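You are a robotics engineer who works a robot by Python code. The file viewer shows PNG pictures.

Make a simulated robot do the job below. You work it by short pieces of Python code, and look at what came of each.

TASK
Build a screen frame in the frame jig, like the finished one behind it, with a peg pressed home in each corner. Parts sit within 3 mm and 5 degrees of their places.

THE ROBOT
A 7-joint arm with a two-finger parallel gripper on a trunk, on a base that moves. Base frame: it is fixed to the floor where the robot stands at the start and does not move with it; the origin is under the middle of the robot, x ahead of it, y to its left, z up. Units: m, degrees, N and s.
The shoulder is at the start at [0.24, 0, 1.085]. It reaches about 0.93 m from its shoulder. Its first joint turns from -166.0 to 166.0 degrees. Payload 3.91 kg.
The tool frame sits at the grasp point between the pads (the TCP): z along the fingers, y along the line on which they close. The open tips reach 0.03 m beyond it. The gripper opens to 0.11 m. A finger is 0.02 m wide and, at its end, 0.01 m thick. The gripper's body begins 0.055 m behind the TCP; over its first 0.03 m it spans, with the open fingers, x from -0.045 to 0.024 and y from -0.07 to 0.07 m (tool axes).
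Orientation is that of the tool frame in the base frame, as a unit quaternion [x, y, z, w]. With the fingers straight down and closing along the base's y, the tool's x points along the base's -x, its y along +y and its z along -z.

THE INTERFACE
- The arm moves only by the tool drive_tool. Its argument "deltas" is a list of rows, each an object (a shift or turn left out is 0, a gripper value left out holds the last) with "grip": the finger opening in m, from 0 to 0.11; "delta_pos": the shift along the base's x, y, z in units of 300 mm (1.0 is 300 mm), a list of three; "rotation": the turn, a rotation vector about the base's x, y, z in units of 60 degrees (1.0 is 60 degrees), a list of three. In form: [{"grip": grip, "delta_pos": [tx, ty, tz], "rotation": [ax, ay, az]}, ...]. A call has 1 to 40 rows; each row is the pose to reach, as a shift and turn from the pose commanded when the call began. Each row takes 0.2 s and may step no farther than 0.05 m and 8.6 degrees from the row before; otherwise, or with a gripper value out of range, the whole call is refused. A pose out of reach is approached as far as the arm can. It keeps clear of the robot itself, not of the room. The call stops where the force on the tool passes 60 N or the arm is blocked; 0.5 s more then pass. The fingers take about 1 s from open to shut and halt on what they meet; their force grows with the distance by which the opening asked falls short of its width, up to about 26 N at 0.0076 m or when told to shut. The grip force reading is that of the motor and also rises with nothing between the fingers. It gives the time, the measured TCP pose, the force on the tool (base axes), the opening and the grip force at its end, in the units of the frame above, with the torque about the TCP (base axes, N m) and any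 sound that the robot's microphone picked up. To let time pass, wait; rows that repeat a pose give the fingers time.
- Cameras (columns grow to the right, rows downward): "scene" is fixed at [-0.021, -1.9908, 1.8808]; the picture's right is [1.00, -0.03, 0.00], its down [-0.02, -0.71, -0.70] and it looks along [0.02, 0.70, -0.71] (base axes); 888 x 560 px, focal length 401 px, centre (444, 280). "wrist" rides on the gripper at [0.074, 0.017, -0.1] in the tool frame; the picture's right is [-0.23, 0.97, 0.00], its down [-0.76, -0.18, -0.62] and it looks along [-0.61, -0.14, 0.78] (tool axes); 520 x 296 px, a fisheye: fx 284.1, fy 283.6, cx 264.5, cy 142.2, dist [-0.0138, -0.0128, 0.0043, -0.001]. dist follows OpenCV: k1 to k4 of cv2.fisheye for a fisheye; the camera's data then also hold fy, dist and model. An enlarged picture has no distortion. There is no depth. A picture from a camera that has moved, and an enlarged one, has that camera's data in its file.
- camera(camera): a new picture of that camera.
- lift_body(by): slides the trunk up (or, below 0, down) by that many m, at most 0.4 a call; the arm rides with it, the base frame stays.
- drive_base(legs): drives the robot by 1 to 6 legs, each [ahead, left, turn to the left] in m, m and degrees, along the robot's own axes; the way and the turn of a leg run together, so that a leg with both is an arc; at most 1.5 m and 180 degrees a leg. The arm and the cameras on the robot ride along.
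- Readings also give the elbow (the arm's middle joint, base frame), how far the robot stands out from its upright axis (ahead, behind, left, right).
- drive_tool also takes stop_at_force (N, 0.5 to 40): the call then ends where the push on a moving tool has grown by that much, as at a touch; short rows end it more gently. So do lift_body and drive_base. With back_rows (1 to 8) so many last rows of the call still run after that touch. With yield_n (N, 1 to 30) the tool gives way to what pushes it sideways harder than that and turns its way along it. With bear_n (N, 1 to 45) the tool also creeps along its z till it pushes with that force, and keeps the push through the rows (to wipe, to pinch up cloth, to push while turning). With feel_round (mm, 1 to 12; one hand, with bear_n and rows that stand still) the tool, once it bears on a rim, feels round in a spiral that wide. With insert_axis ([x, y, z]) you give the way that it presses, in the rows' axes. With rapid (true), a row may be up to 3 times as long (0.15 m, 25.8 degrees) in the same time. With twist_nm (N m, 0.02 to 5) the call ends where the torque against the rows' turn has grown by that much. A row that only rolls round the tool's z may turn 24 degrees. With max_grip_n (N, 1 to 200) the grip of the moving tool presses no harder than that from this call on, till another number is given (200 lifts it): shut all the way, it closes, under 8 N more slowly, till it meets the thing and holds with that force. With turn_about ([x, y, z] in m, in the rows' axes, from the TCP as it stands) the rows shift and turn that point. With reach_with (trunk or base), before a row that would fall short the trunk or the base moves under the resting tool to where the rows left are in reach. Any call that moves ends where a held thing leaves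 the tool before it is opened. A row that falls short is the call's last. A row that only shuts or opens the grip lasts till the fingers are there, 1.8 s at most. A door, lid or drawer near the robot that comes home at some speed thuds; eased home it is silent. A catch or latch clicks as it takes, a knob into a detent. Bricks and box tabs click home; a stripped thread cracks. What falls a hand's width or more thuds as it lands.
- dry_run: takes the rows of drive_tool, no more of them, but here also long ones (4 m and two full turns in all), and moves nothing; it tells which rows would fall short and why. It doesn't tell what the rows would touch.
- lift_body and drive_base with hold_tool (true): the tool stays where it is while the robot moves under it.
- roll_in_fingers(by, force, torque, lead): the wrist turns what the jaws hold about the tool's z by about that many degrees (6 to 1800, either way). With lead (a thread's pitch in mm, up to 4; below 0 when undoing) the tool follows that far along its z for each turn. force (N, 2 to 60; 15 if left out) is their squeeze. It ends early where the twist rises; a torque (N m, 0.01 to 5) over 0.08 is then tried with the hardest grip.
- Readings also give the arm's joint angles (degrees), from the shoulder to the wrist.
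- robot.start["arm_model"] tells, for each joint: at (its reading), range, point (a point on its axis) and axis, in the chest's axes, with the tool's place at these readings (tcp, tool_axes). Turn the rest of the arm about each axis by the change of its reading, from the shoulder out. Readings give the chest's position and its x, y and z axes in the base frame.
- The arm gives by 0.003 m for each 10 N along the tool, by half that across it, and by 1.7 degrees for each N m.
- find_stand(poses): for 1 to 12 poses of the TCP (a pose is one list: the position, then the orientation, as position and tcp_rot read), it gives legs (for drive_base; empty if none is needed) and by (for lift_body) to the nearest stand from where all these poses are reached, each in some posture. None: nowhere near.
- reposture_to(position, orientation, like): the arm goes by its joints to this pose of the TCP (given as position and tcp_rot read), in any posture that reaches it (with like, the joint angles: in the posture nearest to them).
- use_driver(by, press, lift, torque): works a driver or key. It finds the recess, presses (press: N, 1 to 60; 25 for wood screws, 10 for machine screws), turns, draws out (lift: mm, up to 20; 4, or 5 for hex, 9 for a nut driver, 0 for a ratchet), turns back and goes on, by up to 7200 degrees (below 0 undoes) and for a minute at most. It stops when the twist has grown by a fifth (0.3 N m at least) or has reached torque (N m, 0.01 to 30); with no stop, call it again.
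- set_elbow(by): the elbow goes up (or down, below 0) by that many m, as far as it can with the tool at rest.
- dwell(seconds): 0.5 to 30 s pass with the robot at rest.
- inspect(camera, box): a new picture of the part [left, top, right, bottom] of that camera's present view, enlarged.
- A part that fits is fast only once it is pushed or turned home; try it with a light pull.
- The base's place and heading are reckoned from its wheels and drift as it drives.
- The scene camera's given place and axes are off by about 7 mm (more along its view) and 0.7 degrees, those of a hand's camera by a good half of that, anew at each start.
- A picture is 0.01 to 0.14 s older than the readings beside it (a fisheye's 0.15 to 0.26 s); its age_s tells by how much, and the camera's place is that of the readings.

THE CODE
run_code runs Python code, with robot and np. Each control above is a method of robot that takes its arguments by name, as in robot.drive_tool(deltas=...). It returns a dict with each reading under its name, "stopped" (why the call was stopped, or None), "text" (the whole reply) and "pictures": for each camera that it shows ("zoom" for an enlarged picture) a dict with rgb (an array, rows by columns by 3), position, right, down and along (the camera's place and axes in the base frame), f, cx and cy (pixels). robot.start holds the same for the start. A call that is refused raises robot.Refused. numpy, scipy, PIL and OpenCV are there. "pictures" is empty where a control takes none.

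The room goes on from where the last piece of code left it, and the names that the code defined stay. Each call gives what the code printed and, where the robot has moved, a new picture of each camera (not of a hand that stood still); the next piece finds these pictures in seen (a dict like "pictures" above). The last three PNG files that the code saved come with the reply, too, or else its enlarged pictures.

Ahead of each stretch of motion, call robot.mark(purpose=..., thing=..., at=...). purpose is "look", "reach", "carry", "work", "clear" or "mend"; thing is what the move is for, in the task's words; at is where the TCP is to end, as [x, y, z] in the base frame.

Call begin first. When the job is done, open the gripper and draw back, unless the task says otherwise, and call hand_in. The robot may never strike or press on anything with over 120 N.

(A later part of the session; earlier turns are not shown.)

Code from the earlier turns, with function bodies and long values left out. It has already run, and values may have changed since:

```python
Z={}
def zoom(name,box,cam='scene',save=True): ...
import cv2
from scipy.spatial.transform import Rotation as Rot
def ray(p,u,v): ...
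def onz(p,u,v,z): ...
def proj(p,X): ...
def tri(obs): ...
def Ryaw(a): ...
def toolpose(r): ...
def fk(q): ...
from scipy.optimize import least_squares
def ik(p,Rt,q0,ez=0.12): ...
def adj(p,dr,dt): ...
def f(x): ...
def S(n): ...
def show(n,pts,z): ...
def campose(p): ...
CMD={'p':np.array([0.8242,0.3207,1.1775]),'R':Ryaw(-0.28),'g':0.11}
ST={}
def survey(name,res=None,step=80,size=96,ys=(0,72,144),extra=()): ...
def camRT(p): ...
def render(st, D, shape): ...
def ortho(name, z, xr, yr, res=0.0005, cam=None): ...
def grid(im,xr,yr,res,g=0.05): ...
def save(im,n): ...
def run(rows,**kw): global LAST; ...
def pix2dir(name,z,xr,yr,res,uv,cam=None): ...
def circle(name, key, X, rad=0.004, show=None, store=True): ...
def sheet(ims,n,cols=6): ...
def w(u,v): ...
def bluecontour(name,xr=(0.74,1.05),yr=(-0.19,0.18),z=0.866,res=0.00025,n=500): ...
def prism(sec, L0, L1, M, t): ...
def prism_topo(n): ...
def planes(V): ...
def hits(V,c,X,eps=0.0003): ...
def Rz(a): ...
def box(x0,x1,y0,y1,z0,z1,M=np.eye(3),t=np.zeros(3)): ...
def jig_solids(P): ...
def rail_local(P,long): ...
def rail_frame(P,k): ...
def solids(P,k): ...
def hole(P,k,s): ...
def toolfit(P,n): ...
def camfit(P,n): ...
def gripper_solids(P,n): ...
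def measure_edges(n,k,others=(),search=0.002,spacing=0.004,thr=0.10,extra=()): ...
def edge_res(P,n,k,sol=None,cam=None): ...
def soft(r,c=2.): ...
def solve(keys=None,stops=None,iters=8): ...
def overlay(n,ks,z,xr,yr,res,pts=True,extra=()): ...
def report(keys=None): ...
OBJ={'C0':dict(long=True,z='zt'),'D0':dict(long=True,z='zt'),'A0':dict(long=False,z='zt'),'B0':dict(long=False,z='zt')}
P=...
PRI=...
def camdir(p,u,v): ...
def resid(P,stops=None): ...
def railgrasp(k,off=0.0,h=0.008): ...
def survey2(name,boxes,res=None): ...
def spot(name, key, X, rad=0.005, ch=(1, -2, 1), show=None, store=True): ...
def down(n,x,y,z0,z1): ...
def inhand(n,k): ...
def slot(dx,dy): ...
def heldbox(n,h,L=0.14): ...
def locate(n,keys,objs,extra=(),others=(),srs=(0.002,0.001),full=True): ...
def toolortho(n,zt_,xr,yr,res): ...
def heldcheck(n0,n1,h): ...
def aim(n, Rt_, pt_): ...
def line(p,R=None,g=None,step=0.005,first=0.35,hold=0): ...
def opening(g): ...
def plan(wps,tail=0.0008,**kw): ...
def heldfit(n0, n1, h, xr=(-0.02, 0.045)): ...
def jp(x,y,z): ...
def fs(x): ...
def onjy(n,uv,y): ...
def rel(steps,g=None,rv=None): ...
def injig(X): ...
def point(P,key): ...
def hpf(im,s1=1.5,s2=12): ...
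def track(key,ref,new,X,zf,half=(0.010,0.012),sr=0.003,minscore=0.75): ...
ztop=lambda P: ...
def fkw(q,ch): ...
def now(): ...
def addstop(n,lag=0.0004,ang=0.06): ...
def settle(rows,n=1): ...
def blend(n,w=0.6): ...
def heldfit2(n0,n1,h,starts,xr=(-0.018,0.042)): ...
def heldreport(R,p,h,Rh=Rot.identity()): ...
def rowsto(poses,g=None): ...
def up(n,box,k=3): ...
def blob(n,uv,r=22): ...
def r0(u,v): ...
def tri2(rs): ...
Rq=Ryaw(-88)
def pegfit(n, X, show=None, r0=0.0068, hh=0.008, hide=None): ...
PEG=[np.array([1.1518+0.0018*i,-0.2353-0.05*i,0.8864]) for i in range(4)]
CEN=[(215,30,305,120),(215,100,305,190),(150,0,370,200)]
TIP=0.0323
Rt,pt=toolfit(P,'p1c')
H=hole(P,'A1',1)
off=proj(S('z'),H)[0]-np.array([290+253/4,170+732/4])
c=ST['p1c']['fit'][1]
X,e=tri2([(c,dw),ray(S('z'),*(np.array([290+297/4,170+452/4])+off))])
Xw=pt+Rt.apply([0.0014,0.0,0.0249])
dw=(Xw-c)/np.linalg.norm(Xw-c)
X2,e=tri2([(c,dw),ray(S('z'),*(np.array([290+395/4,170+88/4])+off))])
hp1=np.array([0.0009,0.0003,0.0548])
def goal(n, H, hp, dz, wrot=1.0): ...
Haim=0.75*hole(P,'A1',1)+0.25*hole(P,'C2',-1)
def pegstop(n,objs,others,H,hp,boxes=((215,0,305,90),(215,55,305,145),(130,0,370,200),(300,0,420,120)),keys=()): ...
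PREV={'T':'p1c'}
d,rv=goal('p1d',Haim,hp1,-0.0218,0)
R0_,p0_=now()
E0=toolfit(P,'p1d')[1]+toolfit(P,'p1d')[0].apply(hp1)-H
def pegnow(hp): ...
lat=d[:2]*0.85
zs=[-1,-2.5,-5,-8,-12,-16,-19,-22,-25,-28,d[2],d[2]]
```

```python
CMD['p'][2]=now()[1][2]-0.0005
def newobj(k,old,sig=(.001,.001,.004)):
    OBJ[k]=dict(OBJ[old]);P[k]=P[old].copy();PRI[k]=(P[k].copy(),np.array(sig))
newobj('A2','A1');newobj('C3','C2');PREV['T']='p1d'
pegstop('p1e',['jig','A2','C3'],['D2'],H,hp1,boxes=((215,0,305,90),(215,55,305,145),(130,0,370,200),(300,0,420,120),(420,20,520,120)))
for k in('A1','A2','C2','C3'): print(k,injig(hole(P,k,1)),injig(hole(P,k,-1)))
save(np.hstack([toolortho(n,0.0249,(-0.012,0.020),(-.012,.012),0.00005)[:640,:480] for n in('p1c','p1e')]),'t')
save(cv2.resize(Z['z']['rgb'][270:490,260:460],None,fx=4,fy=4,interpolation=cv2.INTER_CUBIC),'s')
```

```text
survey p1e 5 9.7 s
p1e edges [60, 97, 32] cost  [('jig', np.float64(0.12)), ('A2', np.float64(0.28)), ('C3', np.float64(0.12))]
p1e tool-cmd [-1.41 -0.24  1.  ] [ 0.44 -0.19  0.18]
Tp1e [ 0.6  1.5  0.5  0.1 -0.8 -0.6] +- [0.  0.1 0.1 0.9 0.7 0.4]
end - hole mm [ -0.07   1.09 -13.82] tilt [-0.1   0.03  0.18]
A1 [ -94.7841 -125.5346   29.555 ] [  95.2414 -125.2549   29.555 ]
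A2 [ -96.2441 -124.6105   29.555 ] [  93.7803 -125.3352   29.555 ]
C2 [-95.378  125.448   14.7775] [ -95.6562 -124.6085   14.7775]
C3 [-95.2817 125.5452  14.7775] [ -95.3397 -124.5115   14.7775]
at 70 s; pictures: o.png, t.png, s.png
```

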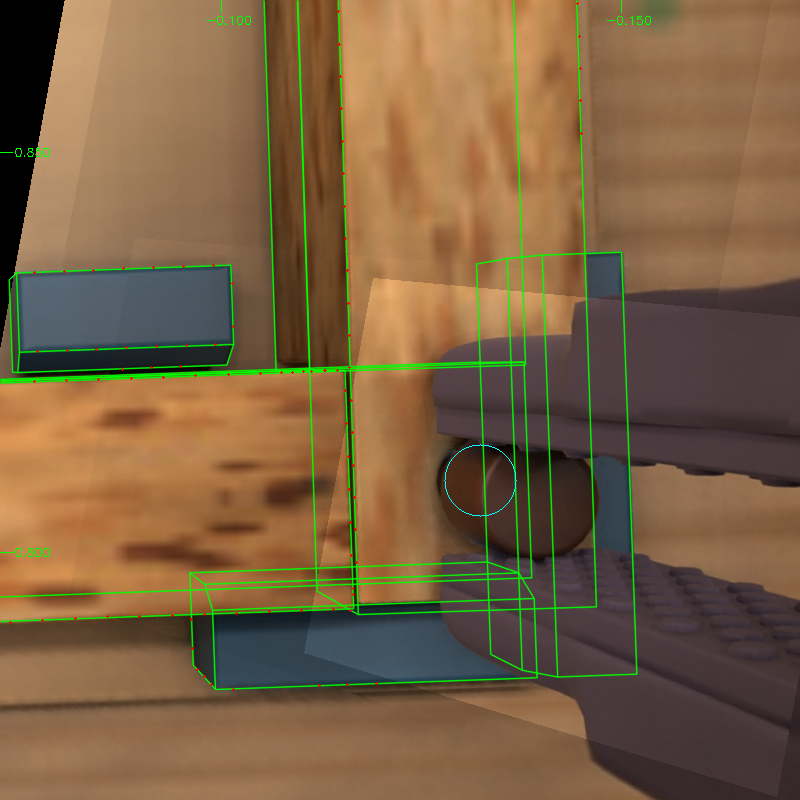

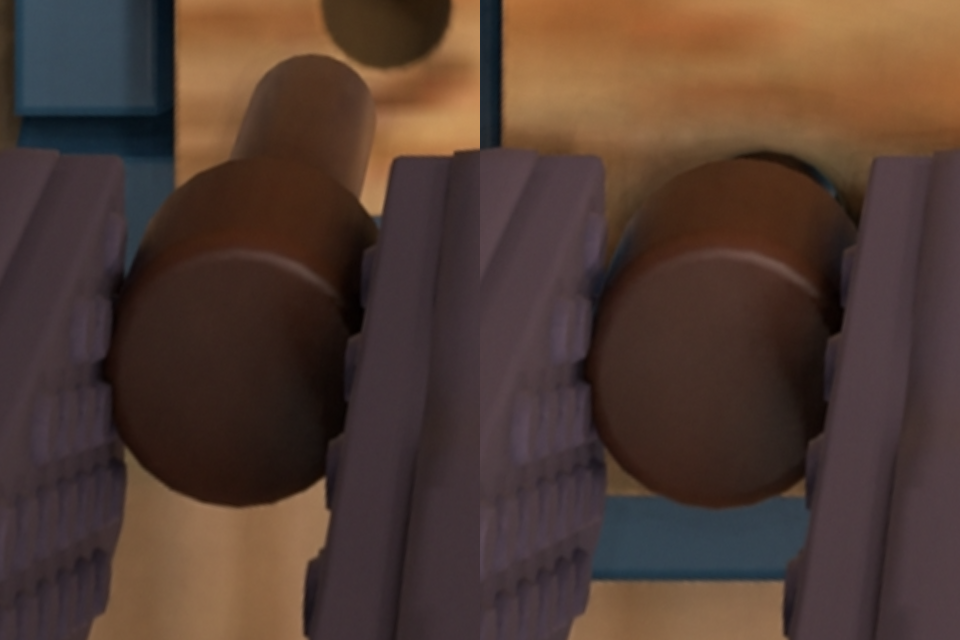

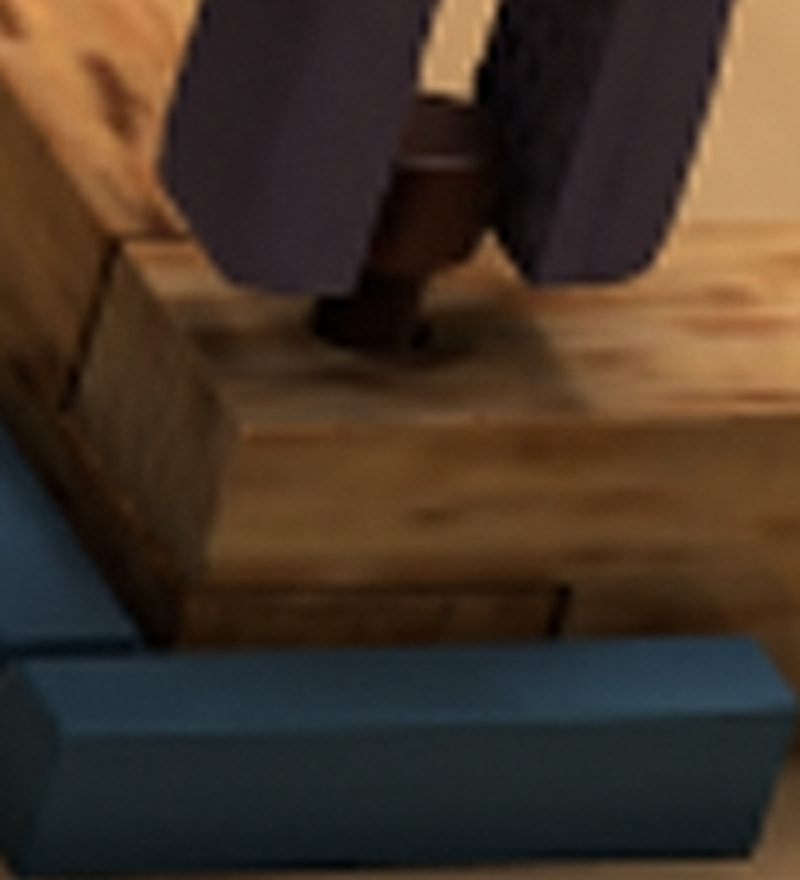

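```python
robot.mark(purpose='work',thing='first peg',at=list(map(float,CMD['p']+[-0.0003,0,-0.008])))
r=run(rel([(-0.3,0,0)]*3),bear_n=25)
print(pegnow(hp1))
zoom('z',[585,125,625,160],save=False)
survey2('p1f',[(215,55,305,145)])
save(np.hstack([toolortho(n,0.0249,(-0.012,0.020),(-.012,.012),0.00005)[:640,:480] for n in('p1e','p1f')]),'t')
save(cv2.resize(Z['z']['rgb'][270:560,260:480],None,fx=3,fy=3,interpolation=cv2.INTER_CUBIC),'s')
```

```text
3 rows | stopped None | t 71.0 pos [0.8085, -0.1334, 0.9263] cmd [ 0.8098 -0.1319  0.9294] rot [0.694, 0.72, 0.0, 0.002] F [-0.5, 0.7, 15.9] M [0.05, 0.02, 0.01] open 0.0126 25.9 q [84.3, 99.8, -81.8, 143.4, -77.7, 87.0, -33.0] elbow [0.5934, -0.4244, 1.1439]
  > mean force: [-0.99, 0.02, 14.93]
  > joints allow a turn about the tool's z of: [130.0, -140.0]
[  1.53   0.45 -17.42]
z {'f': 6411.3, 'cx': -2132.0, 'cy': 2480.0}
survey p1f 1 3.9 s
at 71 s; pictures: scene, wrist, t.png, s.png
```

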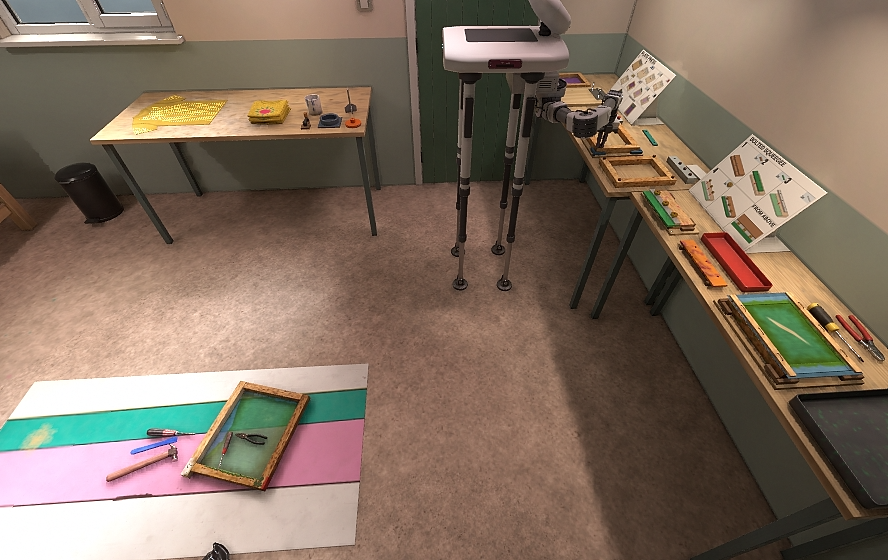

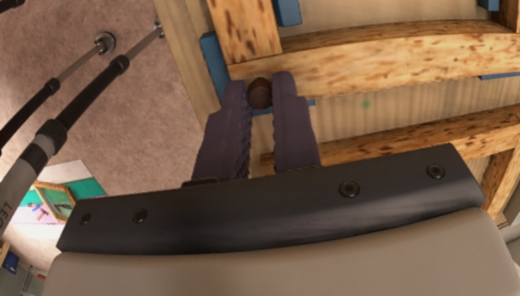

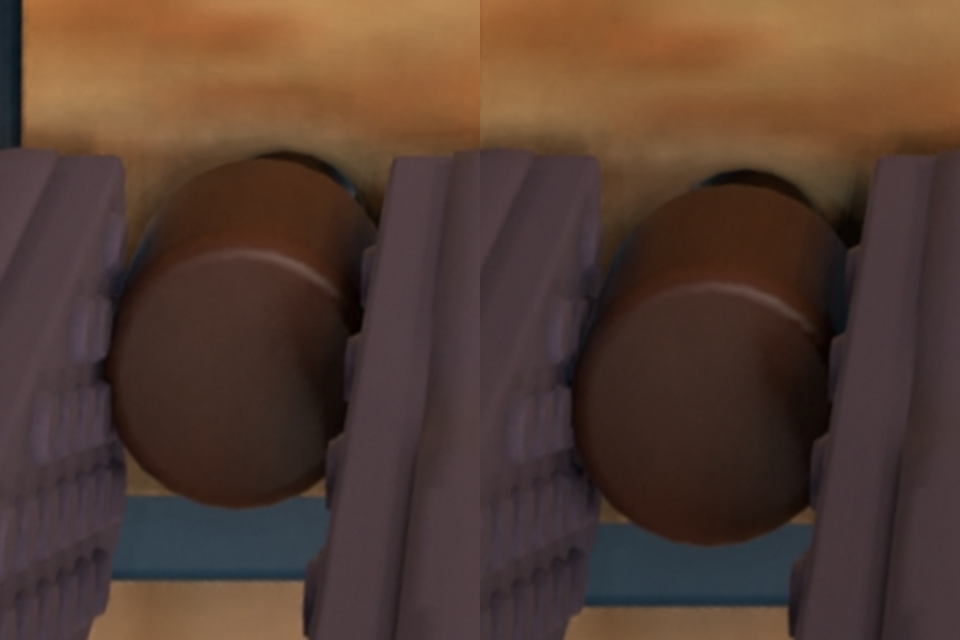

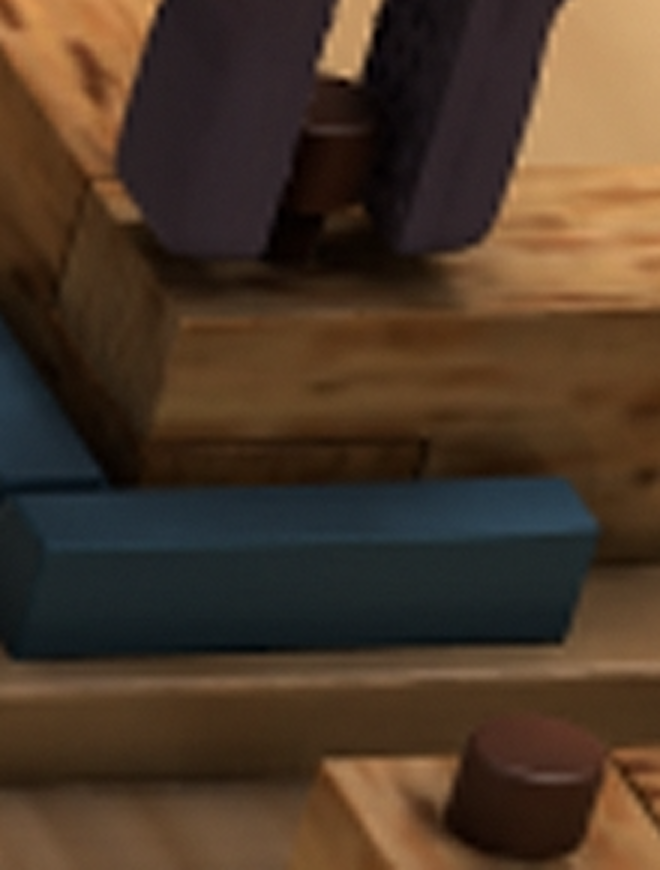

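```python
def sync(bias=(0,0,0.0005)):
    CMD['p'][2]=now()[1][2]-bias[2]
CMD['p'][2]=now()[1][2]-0.005
robot.mark(purpose='work',thing='first peg',at=list(map(float,CMD['p']+[-0.0005,0,0.0185])))
r=run(rel([(-0.4,0,4)])+rel([(-0.4,0,4),(-0.6,0,11),(-0.6,0,18.5),(-0.6,0,18.5)],g=0.021)+rel([(-0.6,0,18.5)],g=0.0))
sync();print(pegnow(hp1),'tips over rail',(now()[1][2]-TIP-H[2])*1000)
zoom('z',[585,125,625,160],save=False)
save(cv2.resize(Z['z']['rgb'][230:520,260:480],None,fx=3,fy=3,interpolation=cv2.INTER_CUBIC),'s')
```

```text
6 rows | stopped None | t 73.3 pos [0.8072, -0.1331, 0.9391] cmd [ 0.8092 -0.1319  0.9396] rot [0.693, 0.721, -0.002, -0.002] F [-0.8, -0.2, -0.7] M [-0.01, -0.01, 0.0] open 0.0 20.5 q [84.5, 100.6, -79.3, 142.9, -74.8, 88.1, -33.3] elbow [0.5932, -0.4252, 1.1488]
  > mean force: [-0.22, 0.08, 0.0]
  > joints allow a turn about the tool's z of: [90.0, -140.0]
[-0.69  0.98 -4.26] tips over rail 17.602105941048052
z {'f': 6411.3, 'cx': -2132.0, 'cy': 2480.0}
at 73 s; pictures: scene, wrist, s.png
```

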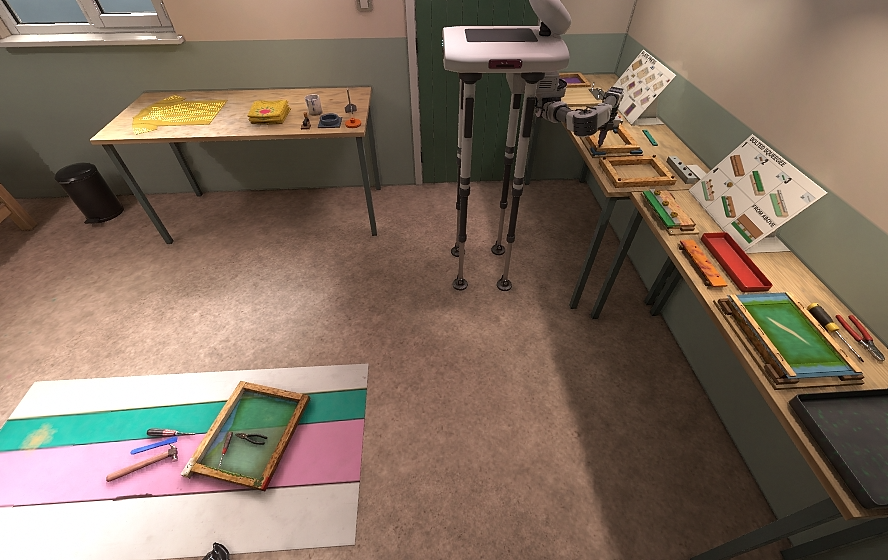

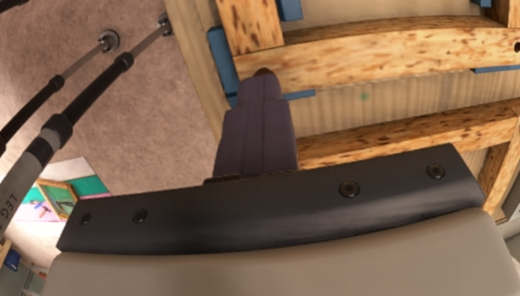

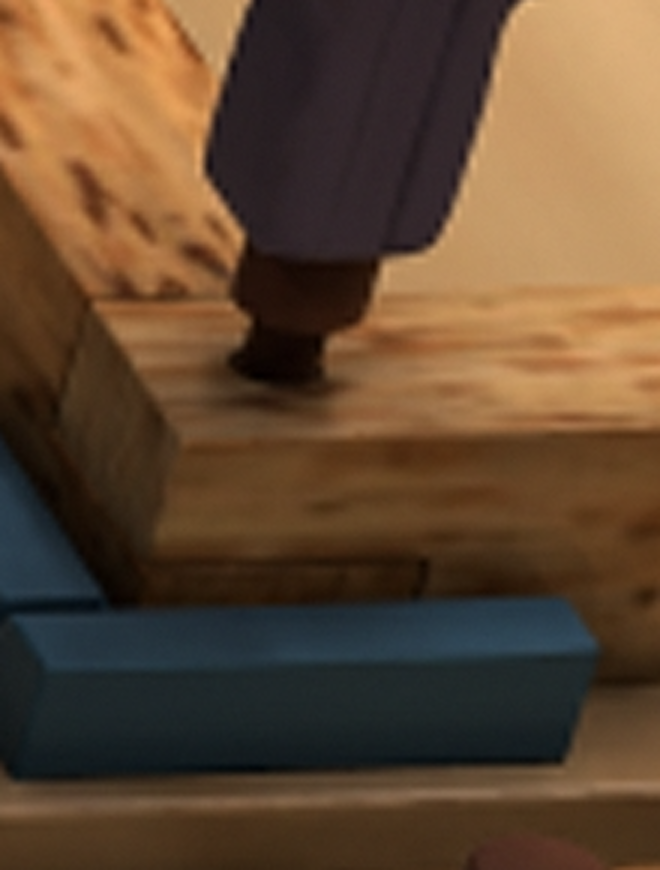

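```python
robot.mark(purpose='work',thing='first peg',at=list(map(float,CMD['p']+[0,0,-0.0096])))
r=run(rel([(0,0,0)]*7),bear_n=40)
print('tips over rail',(now()[1][2]-TIP-H[2])*1000,pegnow(hp1))
zoom('z',[585,125,625,160],save=False)
save(cv2.resize(Z['z']['rgb'][230:520,260:480],None,fx=3,fy=3,interpolation=cv2.INTER_CUBIC),'s')
```

```text
7 rows | stopped None | t 74.9 pos [0.8084, -0.1338, 0.9312] cmd [ 0.8092 -0.1319  0.9388] rot [0.693, 0.721, 0.002, 0.0] F [-0.5, -1.6, 39.7] M [0.1, 0.05, -0.02] open 0.0 20.1 q [84.5, 100.0, -81.1, 143.4, -77.0, 87.2, -33.2] elbow [0.595, -0.4233, 1.1427]
  > mean force: [-1.08, -0.46, 24.06]
  > joints allow a turn about the tool's z of: [130.0, -140.0]
  > heard: snap
tips over rail 7.446775083990498 [ -0.54   1.43 -14.41]
z {'f': 6411.3, 'cx': -2132.0, 'cy': 2480.0}
at 75 s; pictures: scene, wrist, s.png
```

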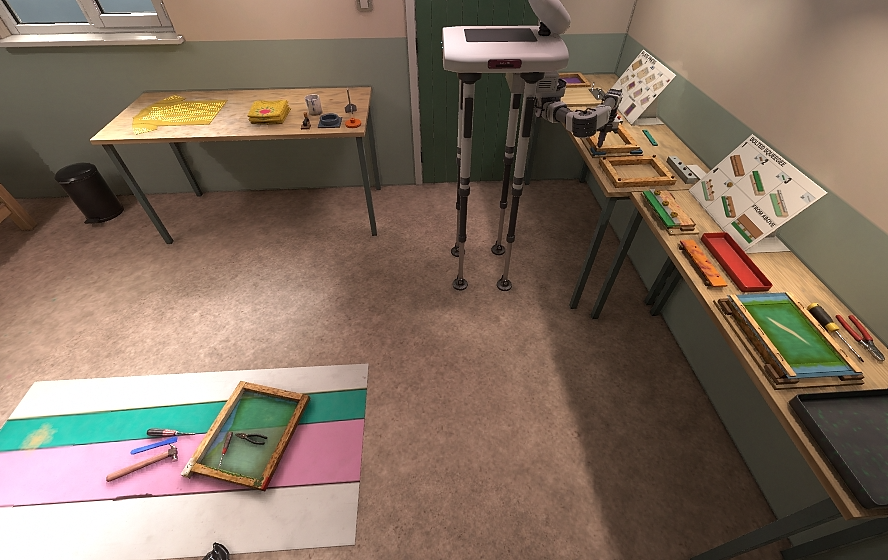

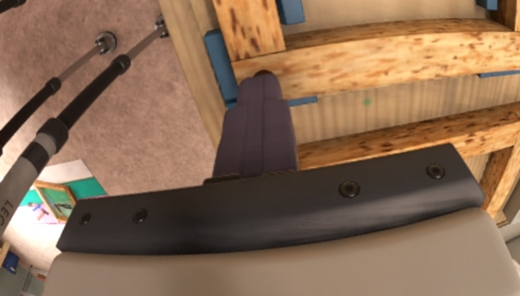

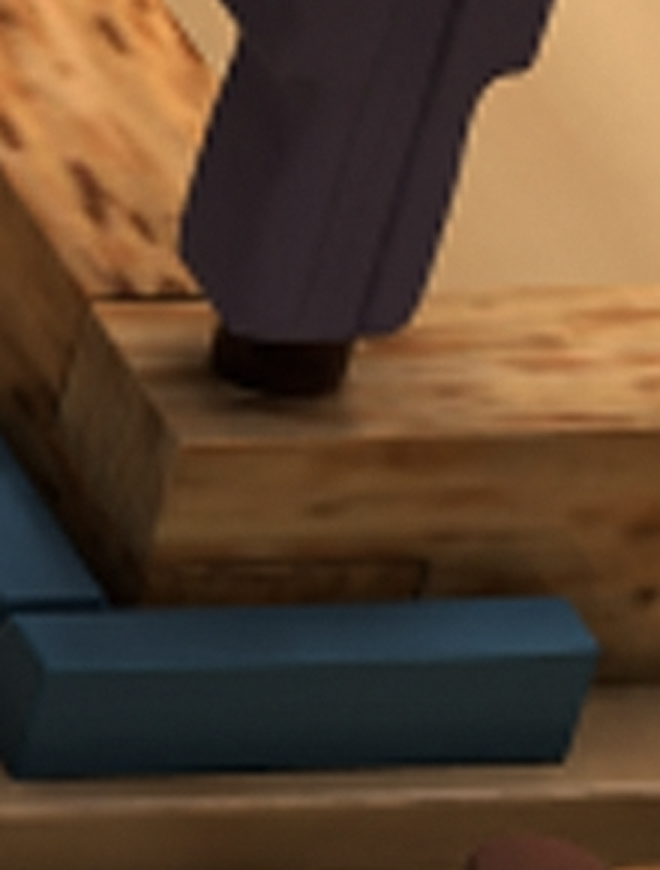

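```python
def tips(): return (now()[1][2]-TIP-H[2])*1000
def pulltest(name,tag):
    CMD['p'][2]=now()[1][2]-0.0125
    robot.mark(purpose='work',thing=name,at=list(map(float,now()[1]+[0,0,-0.006])))
    run(rel([(0,0,8),(0,0,13)])+rel([(0,0,13)],g=0.021));sync();t=tips();print('tips',t)
    run(rel([(0,0,1.6-t)]*2)+rel([(0,0,1.6-t)],g=0.0));t0=tips();print('tips',t0)
    zoom(tag+'0',ZB,save=False)
    r=run(rel([(0,0,1.5),(0,0,3),(0,0,3),(0,0,3)]),stop_at_force=6);print('tips',tips(),'rise',tips()-t0)
    zoom(tag+'1',ZB,save=False)
    return r
ZB=[585,125,625,160]
pulltest('first peg','u')
save(np.hstack([cv2.resize(Z[n]['rgb'][270:520,240:480],None,fx=3,fy=3,interpolation=cv2.INTER_CUBIC) for n in('u0','u1')]),'s')
```

```text
3 rows | stopped None | t 76.0 pos [0.8069, -0.133, 0.9307] cmd [ 0.8092 -0.1319  0.9296] rot [0.694, 0.72, 0.0, -0.002] F [-1.8, -0.7, 4.1] M [0.04, 0.01, 0.01] open 0.0205 0.0 q [84.8, 100.1, -80.7, 143.6, -76.4, 87.4, -33.2] elbow [0.5928, -0.4245, 1.1431]
  > joints allow a turn about the tool's z of: [110.0, -140.0]
tips 9.883684699977247
3 rows | stopped None | t 77.4 pos [0.8076, -0.1331, 0.9214] cmd [ 0.8092 -0.1319  0.9228] rot [0.694, 0.72, 0.002, 0.002] F [2.6, -0.6, 6.8] M [-0.02, -0.02, -0.01] open 0.0126 25.5 q [84.5, 99.7, -82.4, 144.0, -78.4, 86.5, -32.6] elbow [0.5946, -0.4259, 1.1396]
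  > mean force: [1.5, -0.58, 5.35]
  > joints allow a turn about the tool's z of: [120.0, -140.0]
tips 0.8601403548640363
u0 {'f': 6411.3, 'cx': -2132.0, 'cy': 2480.0}
4 rows | stopped None | t 78.4 pos [0.8077, -0.1332, 0.9218] cmd [ 0.8092 -0.1319  0.9258] rot [0.694, 0.72, 0.002, 0.001] F [2.7, -0.1, -4.2] M [-0.06, -0.08, 0.0] open 0.0125 26.3 q [84.5, 99.7, -82.2, 143.9, -78.2, 86.6, -32.7] elbow [0.5946, -0.4259, 1.1396]
  > mean force: [3.37, 0.12, -4.08]
  > joints allow a turn about the tool's z of: [120.0, -140.0]
tips 1.6328322708938359 rise 0.7726919160297996
u1 {'f': 6411.3, 'cx': -2132.0, 'cy': 2480.0}
at 78 s; pictures: scene, wrist, s.png
```

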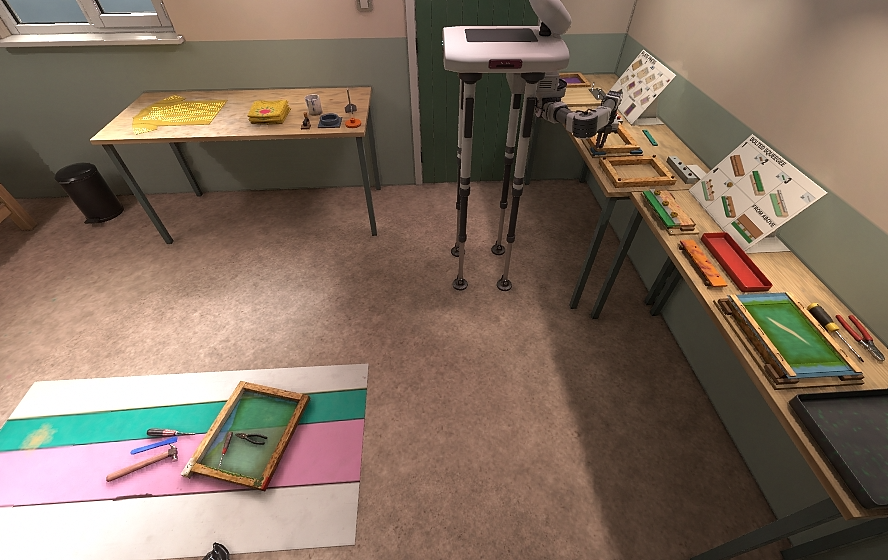

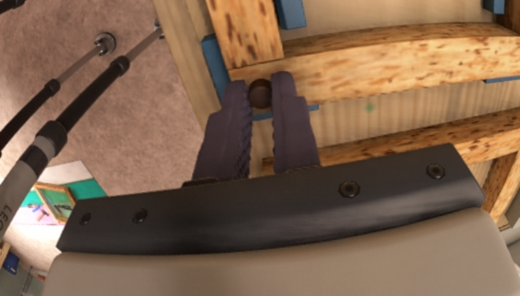

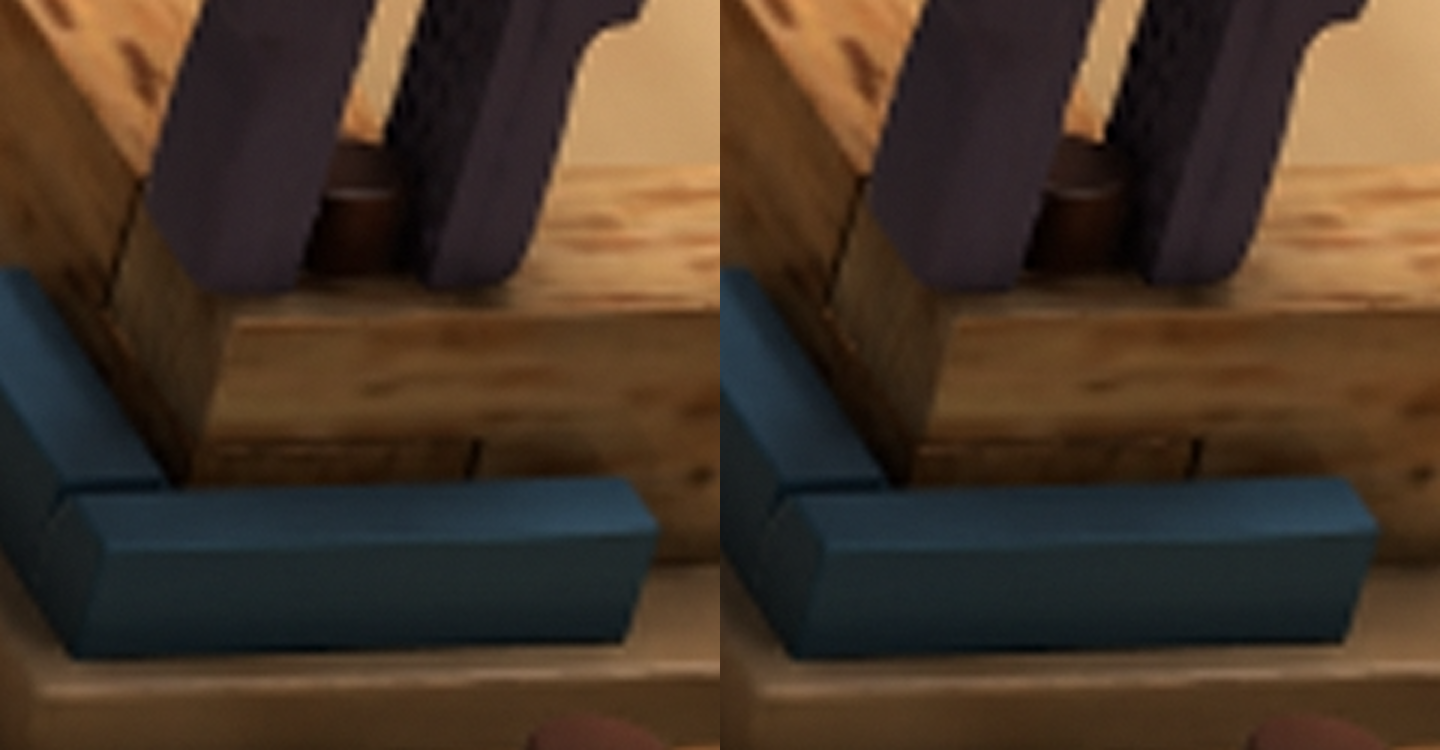

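```python
def fetch(i,name,prevname):
    robot.mark(purpose='clear',thing=prevname,at=list(map(float,CMD['p']+[0,0,0.03])))
    run(opening(0.03));sync((0,0,0.0))
    gf=np.array([1.1518+0.0018*i,-0.2343-0.05*i,0.9120]);gc=gf+[0.0013,0.0011,-0.0002];p=CMD['p'].copy();u=(gc-p)*[1,1,0];u/=np.linalg.norm(u)
    rows=settle(plan([(p+[0,0,0.018],None,None),(p+0.04*u+[0,0,0.042],None,None),(gc-0.04*u+[0,0,0.045],None,None),(gc+[0,0,0.02],None,None),(gc,None,None)],tail=0.0004))
    t=robot.dry_run(deltas=rows)['text'];assert 'every row' in t,t
    robot.mark(purpose='reach',thing=name,at=list(map(float,gf)))
    run(rows);n='p%db'%(i+1)
    R,p=now();print('fk-target',(p-gf)*1000,np.degrees((R*Rq.inv()).as_rotvec()))
    survey2(n,CEN);addstop(n);PRI['T'+n]=(np.zeros(6),np.r_[[0.0004]*3,[np.radians(0.06)]*3])
    sh=[];X,r_=pegfit(n,PEG[i],sh);Rt,pt=toolfit(P,n);e=Rt.inv().apply(X-pt)*1000;print(X,r_,'head top in tool',e);sheet(sh,'c',2)
    return e
e=fetch(1,'second peg','first peg')
zoom('frame',[580,115,665,170])
```

```text
1 rows | stopped None | t 79.6 pos [0.8076, -0.1338, 0.9221] cmd [ 0.8092 -0.1319  0.9258] rot [0.693, 0.721, 0.0, 0.001] F [0.7, 0.3, 0.2] M [0.0, -0.01, 0.0] open 0.0296 0.1 q [84.4, 99.8, -82.2, 143.8, -78.0, 86.7, -32.8] elbow [0.5946, -0.427, 1.1418]
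  > mean force: [0.48, 0.03, -0.42]
  > joints allow a turn about the tool's z of: [120.0, -140.0]
15 rows | stopped None | t 82.7 pos [1.1529, -0.2835, 0.9126] cmd [ 1.1549 -0.2832  0.9118] rot [0.694, 0.72, -0.003, -0.001] F [0.1, 0.8, -0.5] M [-0.01, 0.04, -0.01] open 0.0296 0.0 q [47.5, 95.4, -92.2, 58.8, -84.2, 91.2, -81.2] elbow [0.7931, -0.3164, 1.1094]
  > joints allow a turn about the tool's z of: [250.0, -90.0]
fk-target [-0.1509  1.1023  1.3406] [-0.0133  0.2821  0.1643]
survey p2b 3 7.5 s
[ 1.1545 -0.2837  0.8864] 0.00692757937813297 head top in tool [-0.5564  1.1457 26.9353]
frame {'f': 4079.9, 'cx': -1373.5, 'cy': 1680.0}
at 83 s; pictures: scene, wrist, c.png, frame.png
```

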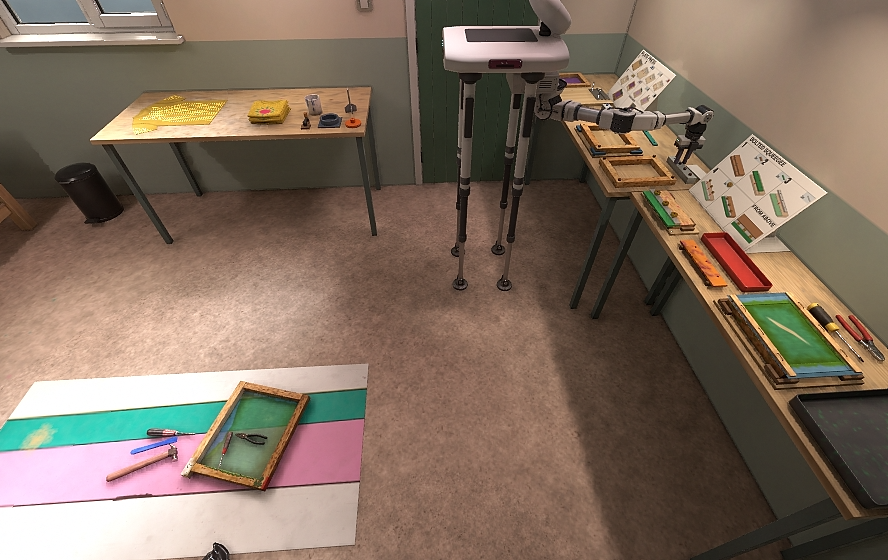

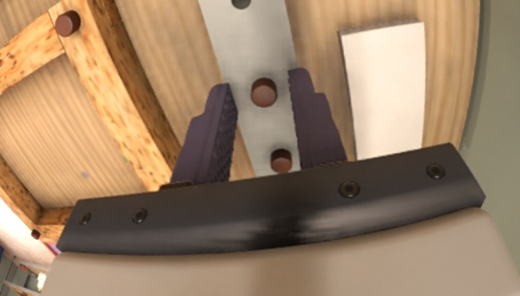

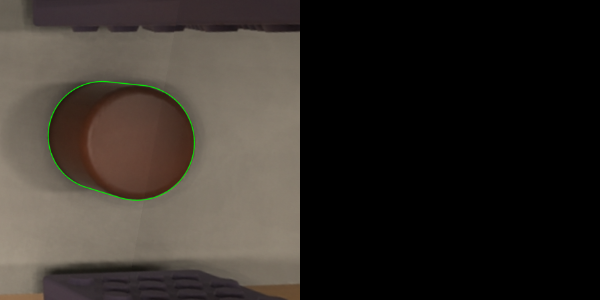

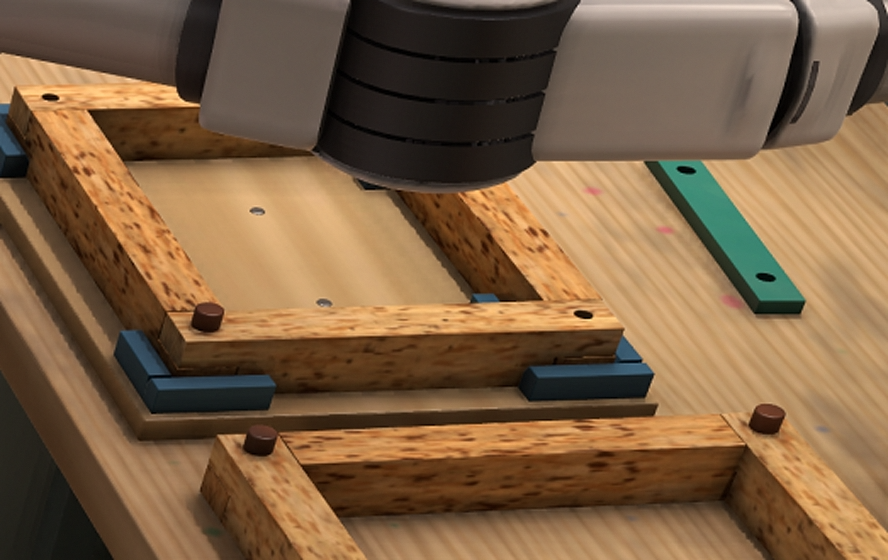

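```python
def take(e,name,Hh,bias=(-0.0013,-0.0003,0.0006)):
    d=Rq.apply(np.array([e[0]-0.3,e[1],e[2]-25.4]))
    robot.mark(purpose='reach',thing=name,at=list(map(float,CMD['p']+d/1000)))
    r=run(rel([d])+rel([d],g=0.0));assert 0.009<r['opening']<0.016
    zt_=now()[1][2]-0.8864;print('head top z in tool',zt_*1000)
    p=CMD['p'].copy();hov=Hh+[0,0,zt_+0.030+0.011]-bias;u=(hov-p)*[1,1,0];u/=np.linalg.norm(u)
    rows=settle(plan([(p+[0,0,0.012],None,None),(p+[0,0,0.038],None,None),(p+0.045*u+[0,0,0.064],None,None),(hov-0.025*u+[0,0,0.014],None,None),(hov,None,None)],tail=0.0004))
    t=robot.dry_run(deltas=rows)['text'];assert 'every row' in t,t
    robot.mark(purpose='carry',thing=name,at=list(map(float,Hh+[0,0,zt_+0.016])))
    run(rows);return zt_
def pegend(n,zt_):
    # the end of the held peg in the tool frame, from the arc of its outline
    z=zt_+0.030;res=0.00005;xr=(-0.012,0.012);yr=(-0.012,0.012);im=toolortho(n,z,xr,yr,res);g=cv2.GaussianBlur(im.astype(np.float32),(0,0),2.5)
    x=np.array([240.,228.,80.]);a=np.radians(np.linspace(-175,-5,60));nn=np.c_[np.cos(a),np.sin(a)]
    for sr in(40,16,10):
        t=np.arange(-sr,sr,0.5);Q=x[:2]+nn[:,None]*(x[2]+t)[None,:,None];pr=cv2.remap(g,Q[...,0].astype(np.float32),Q[...,1].astype(np.float32),cv2.INTER_LINEAR)
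        G=np.linalg.norm(np.gradient(pr,axis=1),axis=2);E=Q[np.arange(60),G.argmax(1)]
        x=least_squares(lambda x:np.r_[np.linalg.norm(E-x[:2],axis=1)-x[2],(x[2]-80)*10],x,loss='cauchy',f_scale=1.5).x
    im=im.copy();cv2.circle(im,(int(x[0]*16),int(x[1]*16)),int(x[2]*16),(0,255,0),1,cv2.LINE_AA,4)
    return np.array([xr[1]-x[1]*res,yr[0]+x[0]*res,z]),im[:480,:480]
H=slot(0.0947,-0.1252)+[0,0,0.0296]
zt2=take(e,'second peg',H)
newobj('A3','A1');P['A3'][:2]=slot(-0.0003,-0.125)[:2];newobj('D3','D2');PREV['T']=None
hp2=np.array([0.0003,0,zt2+0.030])
pegstop('p2c',['jig','A3','D3'],['C3'],H,hp2,boxes=((215,0,305,90),(215,55,305,145),(130,0,370,200),(110,0,230,120),(0,60,130,190)))
a,im1=pegend('p1c',0.0248);b,im2=pegend('p2c',zt2);print(a*1000,b*1000);save(np.hstack([im1,im2]),'t')
for k in('A3','D3'): print(k,injig(hole(P,k,1)),injig(hole(P,k,-1)))
```

```text
2 rows | stopped None | t 83.6 pos [1.1551, -0.2843, 0.9106] cmd [ 1.1561 -0.284   0.9103] rot [0.694, 0.72, -0.002, 0.0] F [0.5, 0.2, 0.5] M [-0.02, -0.01, -0.02] open 0.0126 26.2 q [47.3, 95.2, -92.3, 58.5, -84.4, 91.0, -81.3] elbow [0.795, -0.3189, 1.1071]
  > joints allow a turn about the tool's z of: [250.0, -90.0]
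head top z in tool 24.44993696972675
11 rows | stopped None | t 85.9 pos [0.9992, -0.1266, 0.9527] cmd [ 0.9996 -0.1249  0.9543] rot [0.694, 0.72, -0.002, -0.001] F [0.3, -0.7, -0.1] M [-0.03, 0.0, -0.01] open 0.0126 25.8 q [60.6, 101.4, -86.1, 107.7, -77.8, 90.4, -44.9] elbow [0.7298, -0.3667, 1.1498]
  > joints allow a turn about the tool's z of: [220.0, -120.0]
survey p2c 5 11.9 s
p2c edges [95, 100, 32] cost  [('jig', np.float64(0.15)), ('A3', np.float64(0.23)), ('D3', np.float64(0.24))]
p2c tool-cmd [-1.27 -1.32 -1.32] [0.48 0.02 0.11]
Tp2c [-0.1 -0.8 -0.6 -0.3 -0.2 -0.4] +- [0.1 0.1 0.1 0.9 0.7 0.4]
end - hole mm [-0.22 -0.77  9.08] tilt [-0.06  0.25  0.11]
[ 1.0215  0.2822 54.8   ] [-0.9397 -0.0797 54.4499]
A3 [ -95.2288 -124.7658   29.555 ] [  94.7964 -125.2307   29.555 ]
D3 [ 94.9479 124.4671  14.7775] [  95.7859 -125.5881   14.7775]
at 86 s; pictures: scene, wrist, o.png, t.png
```

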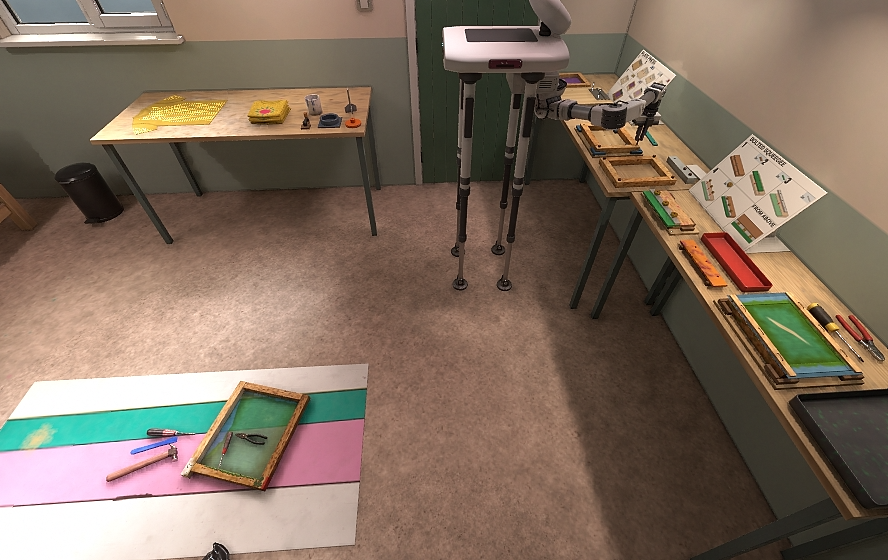

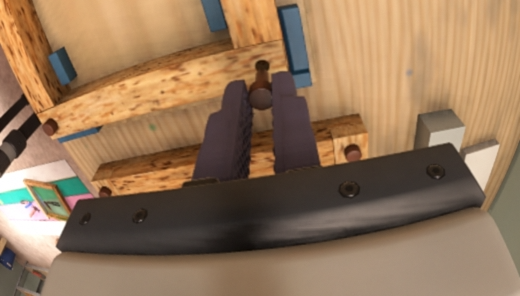

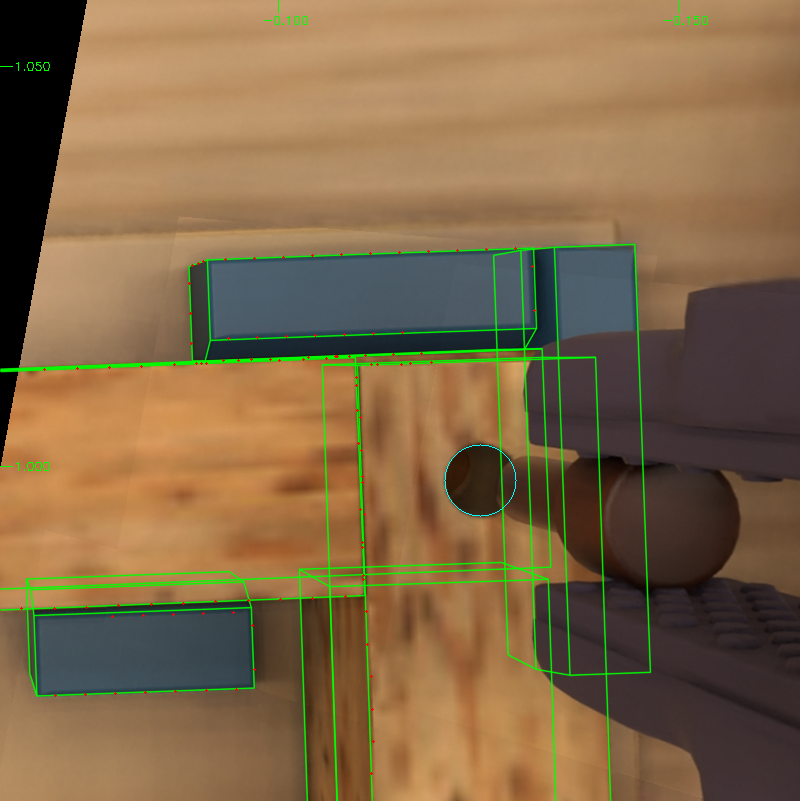

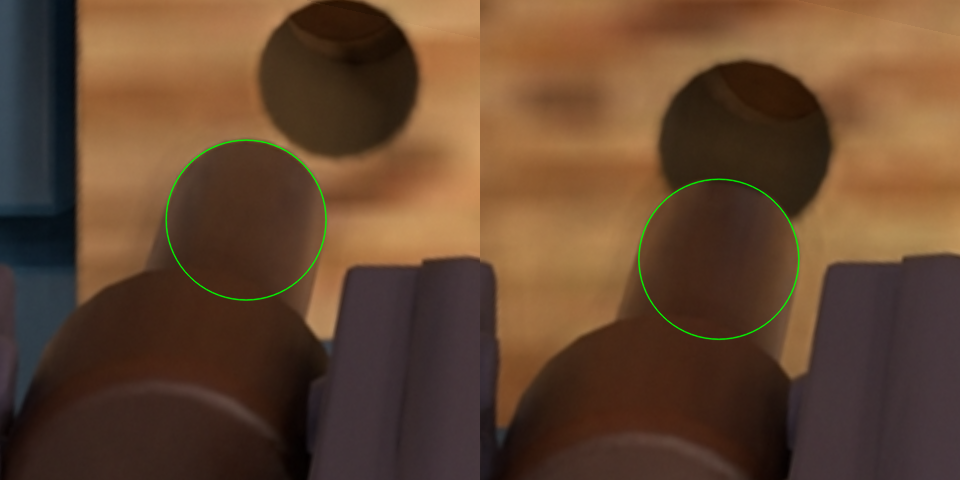

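```python
def feed(n,name,up_,low_,hp,gain=0.8):
    global R0_,p0_,E0,H
    H=up_.copy();Haim=0.7*up_+0.3*low_;Haim[2]=up_[2]
    d,rv=goal(n,Haim,hp,-0.0155,0);print(d)
    R0_,p0_=now();Rt,pt=toolfit(P,n);E0=pt+Rt.apply(hp)-H;lat=d[:2]*gain
    robot.mark(purpose='work',thing=name,at=list(map(float,CMD['p']+d/1000)))
    zs=[-1,-3,-6,-9.5,-13.5,-17.5]+[d[2]+4,d[2]+2,d[2],d[2]];zs=np.minimum.accumulate(zs)
    r=run(rel([[lat[0],lat[1],z] for z in zs]),stop_at_force=10)
    if r['stopped']: sync()
    print('end - hole',pegnow(hp));return r
hp2=b.copy()
r=feed('p2c','second peg',hole(P,'A3',-1),hole(P,'D3',-1),hp2)
ZB=[620,125,660,160];zoom('z',ZB)
```

```text
[  0.655    1.8929 -24.6224]
10 rows | stopped None | t 88.1 pos [0.9989, -0.126, 0.9326] cmd [ 1.0001 -0.1234  0.9296] rot [0.694, 0.72, -0.003, 0.0] F [0.0, -2.3, 4.1] M [-0.15, -0.02, -0.01] open 0.0126 26.0 q [60.4, 100.1, -88.1, 108.4, -79.8, 88.9, -44.3] elbow [0.7338, -0.3686, 1.1387]
  > joints allow a turn about the tool's z of: [220.0, -130.0]
end - hole [  0.14  -1.77 -12.93]
z {'f': 6411.3, 'cx': -2692.0, 'cy': 2480.0}
at 88 s; pictures: scene, wrist, z.png
```

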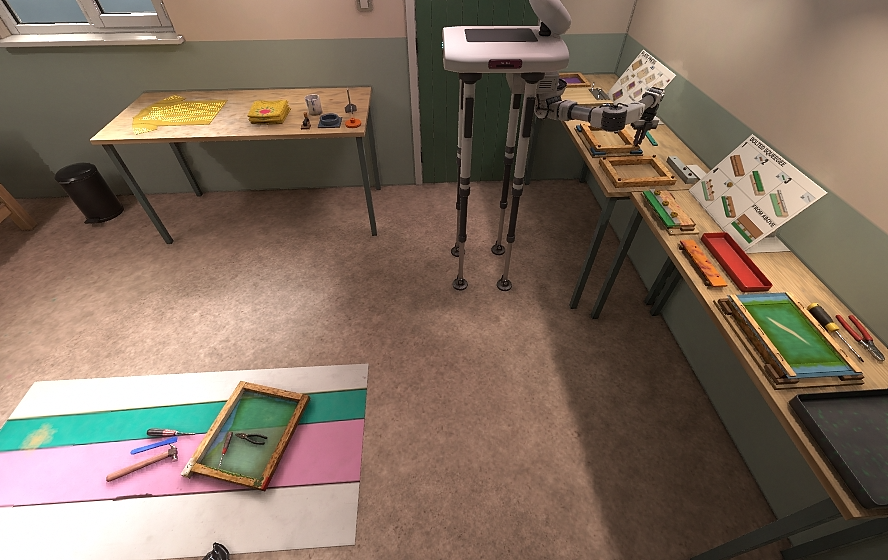

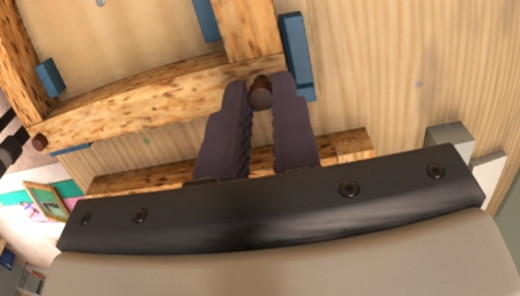

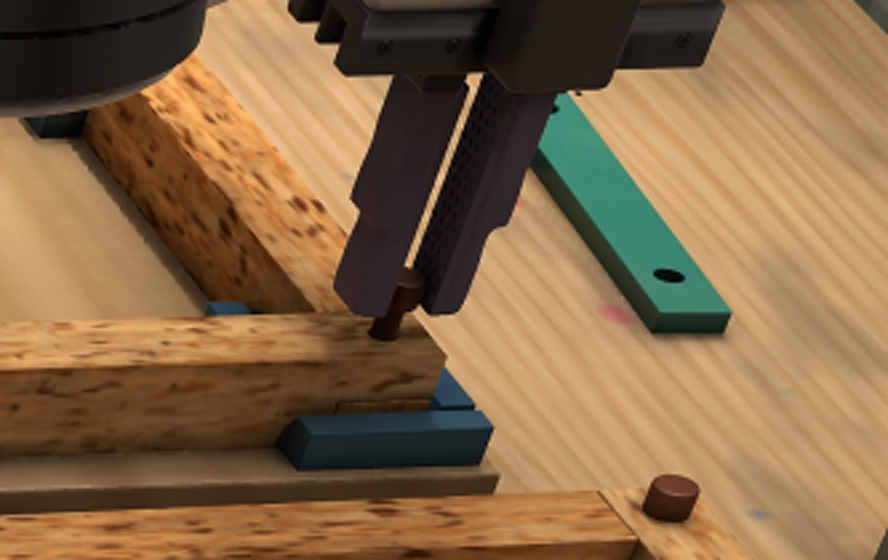

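```python
newobj('A4','A3');newobj('D4','D3');PREV['T']=None
pegstop('p2d',['jig','A4','D4'],['C3'],H,hp2,boxes=((215,0,305,90),(215,55,305,145),(130,0,370,200),(110,0,230,120),(0,60,130,190)))
for k in('A4','D4'): print(k,injig(hole(P,k,1)),injig(hole(P,k,-1)))
save(np.hstack([toolortho(n,0.0249,(-0.014,0.018),(-.012,.012),0.00005)[:640,:480] for n in('p2c','p2d')]),'t')
save(cv2.resize(Z['z']['rgb'][240:480,290:510],None,fx=4,fy=4,interpolation=cv2.INTER_CUBIC),'s')
```

```text
survey p2d 5 12.3 s
p2d edges [89, 93, 33] cost  [('jig', np.float64(0.33)), ('A4', np.float64(0.37)), ('D4', np.float64(0.5))]
p2d tool-cmd [-1.67 -1.51  3.36] [0.32 0.12 0.05]
Tp2d [-0.5  0.1  1.5 -0.2  2.3 -0.3] +- [0.  0.1 0.1 0.9 0.7 0.4]
end - hole mm [ -0.32  -0.82 -10.81] tilt [-0.22  0.35  0.05]
A4 [ -95.3265 -124.6199   29.555 ] [  94.6981 -125.2732   29.555 ]
D4 [ 94.2163 124.2189  14.7775] [  94.9786 -125.8366   14.7775]
at 88 s; pictures: o.png, t.png, s.png
```

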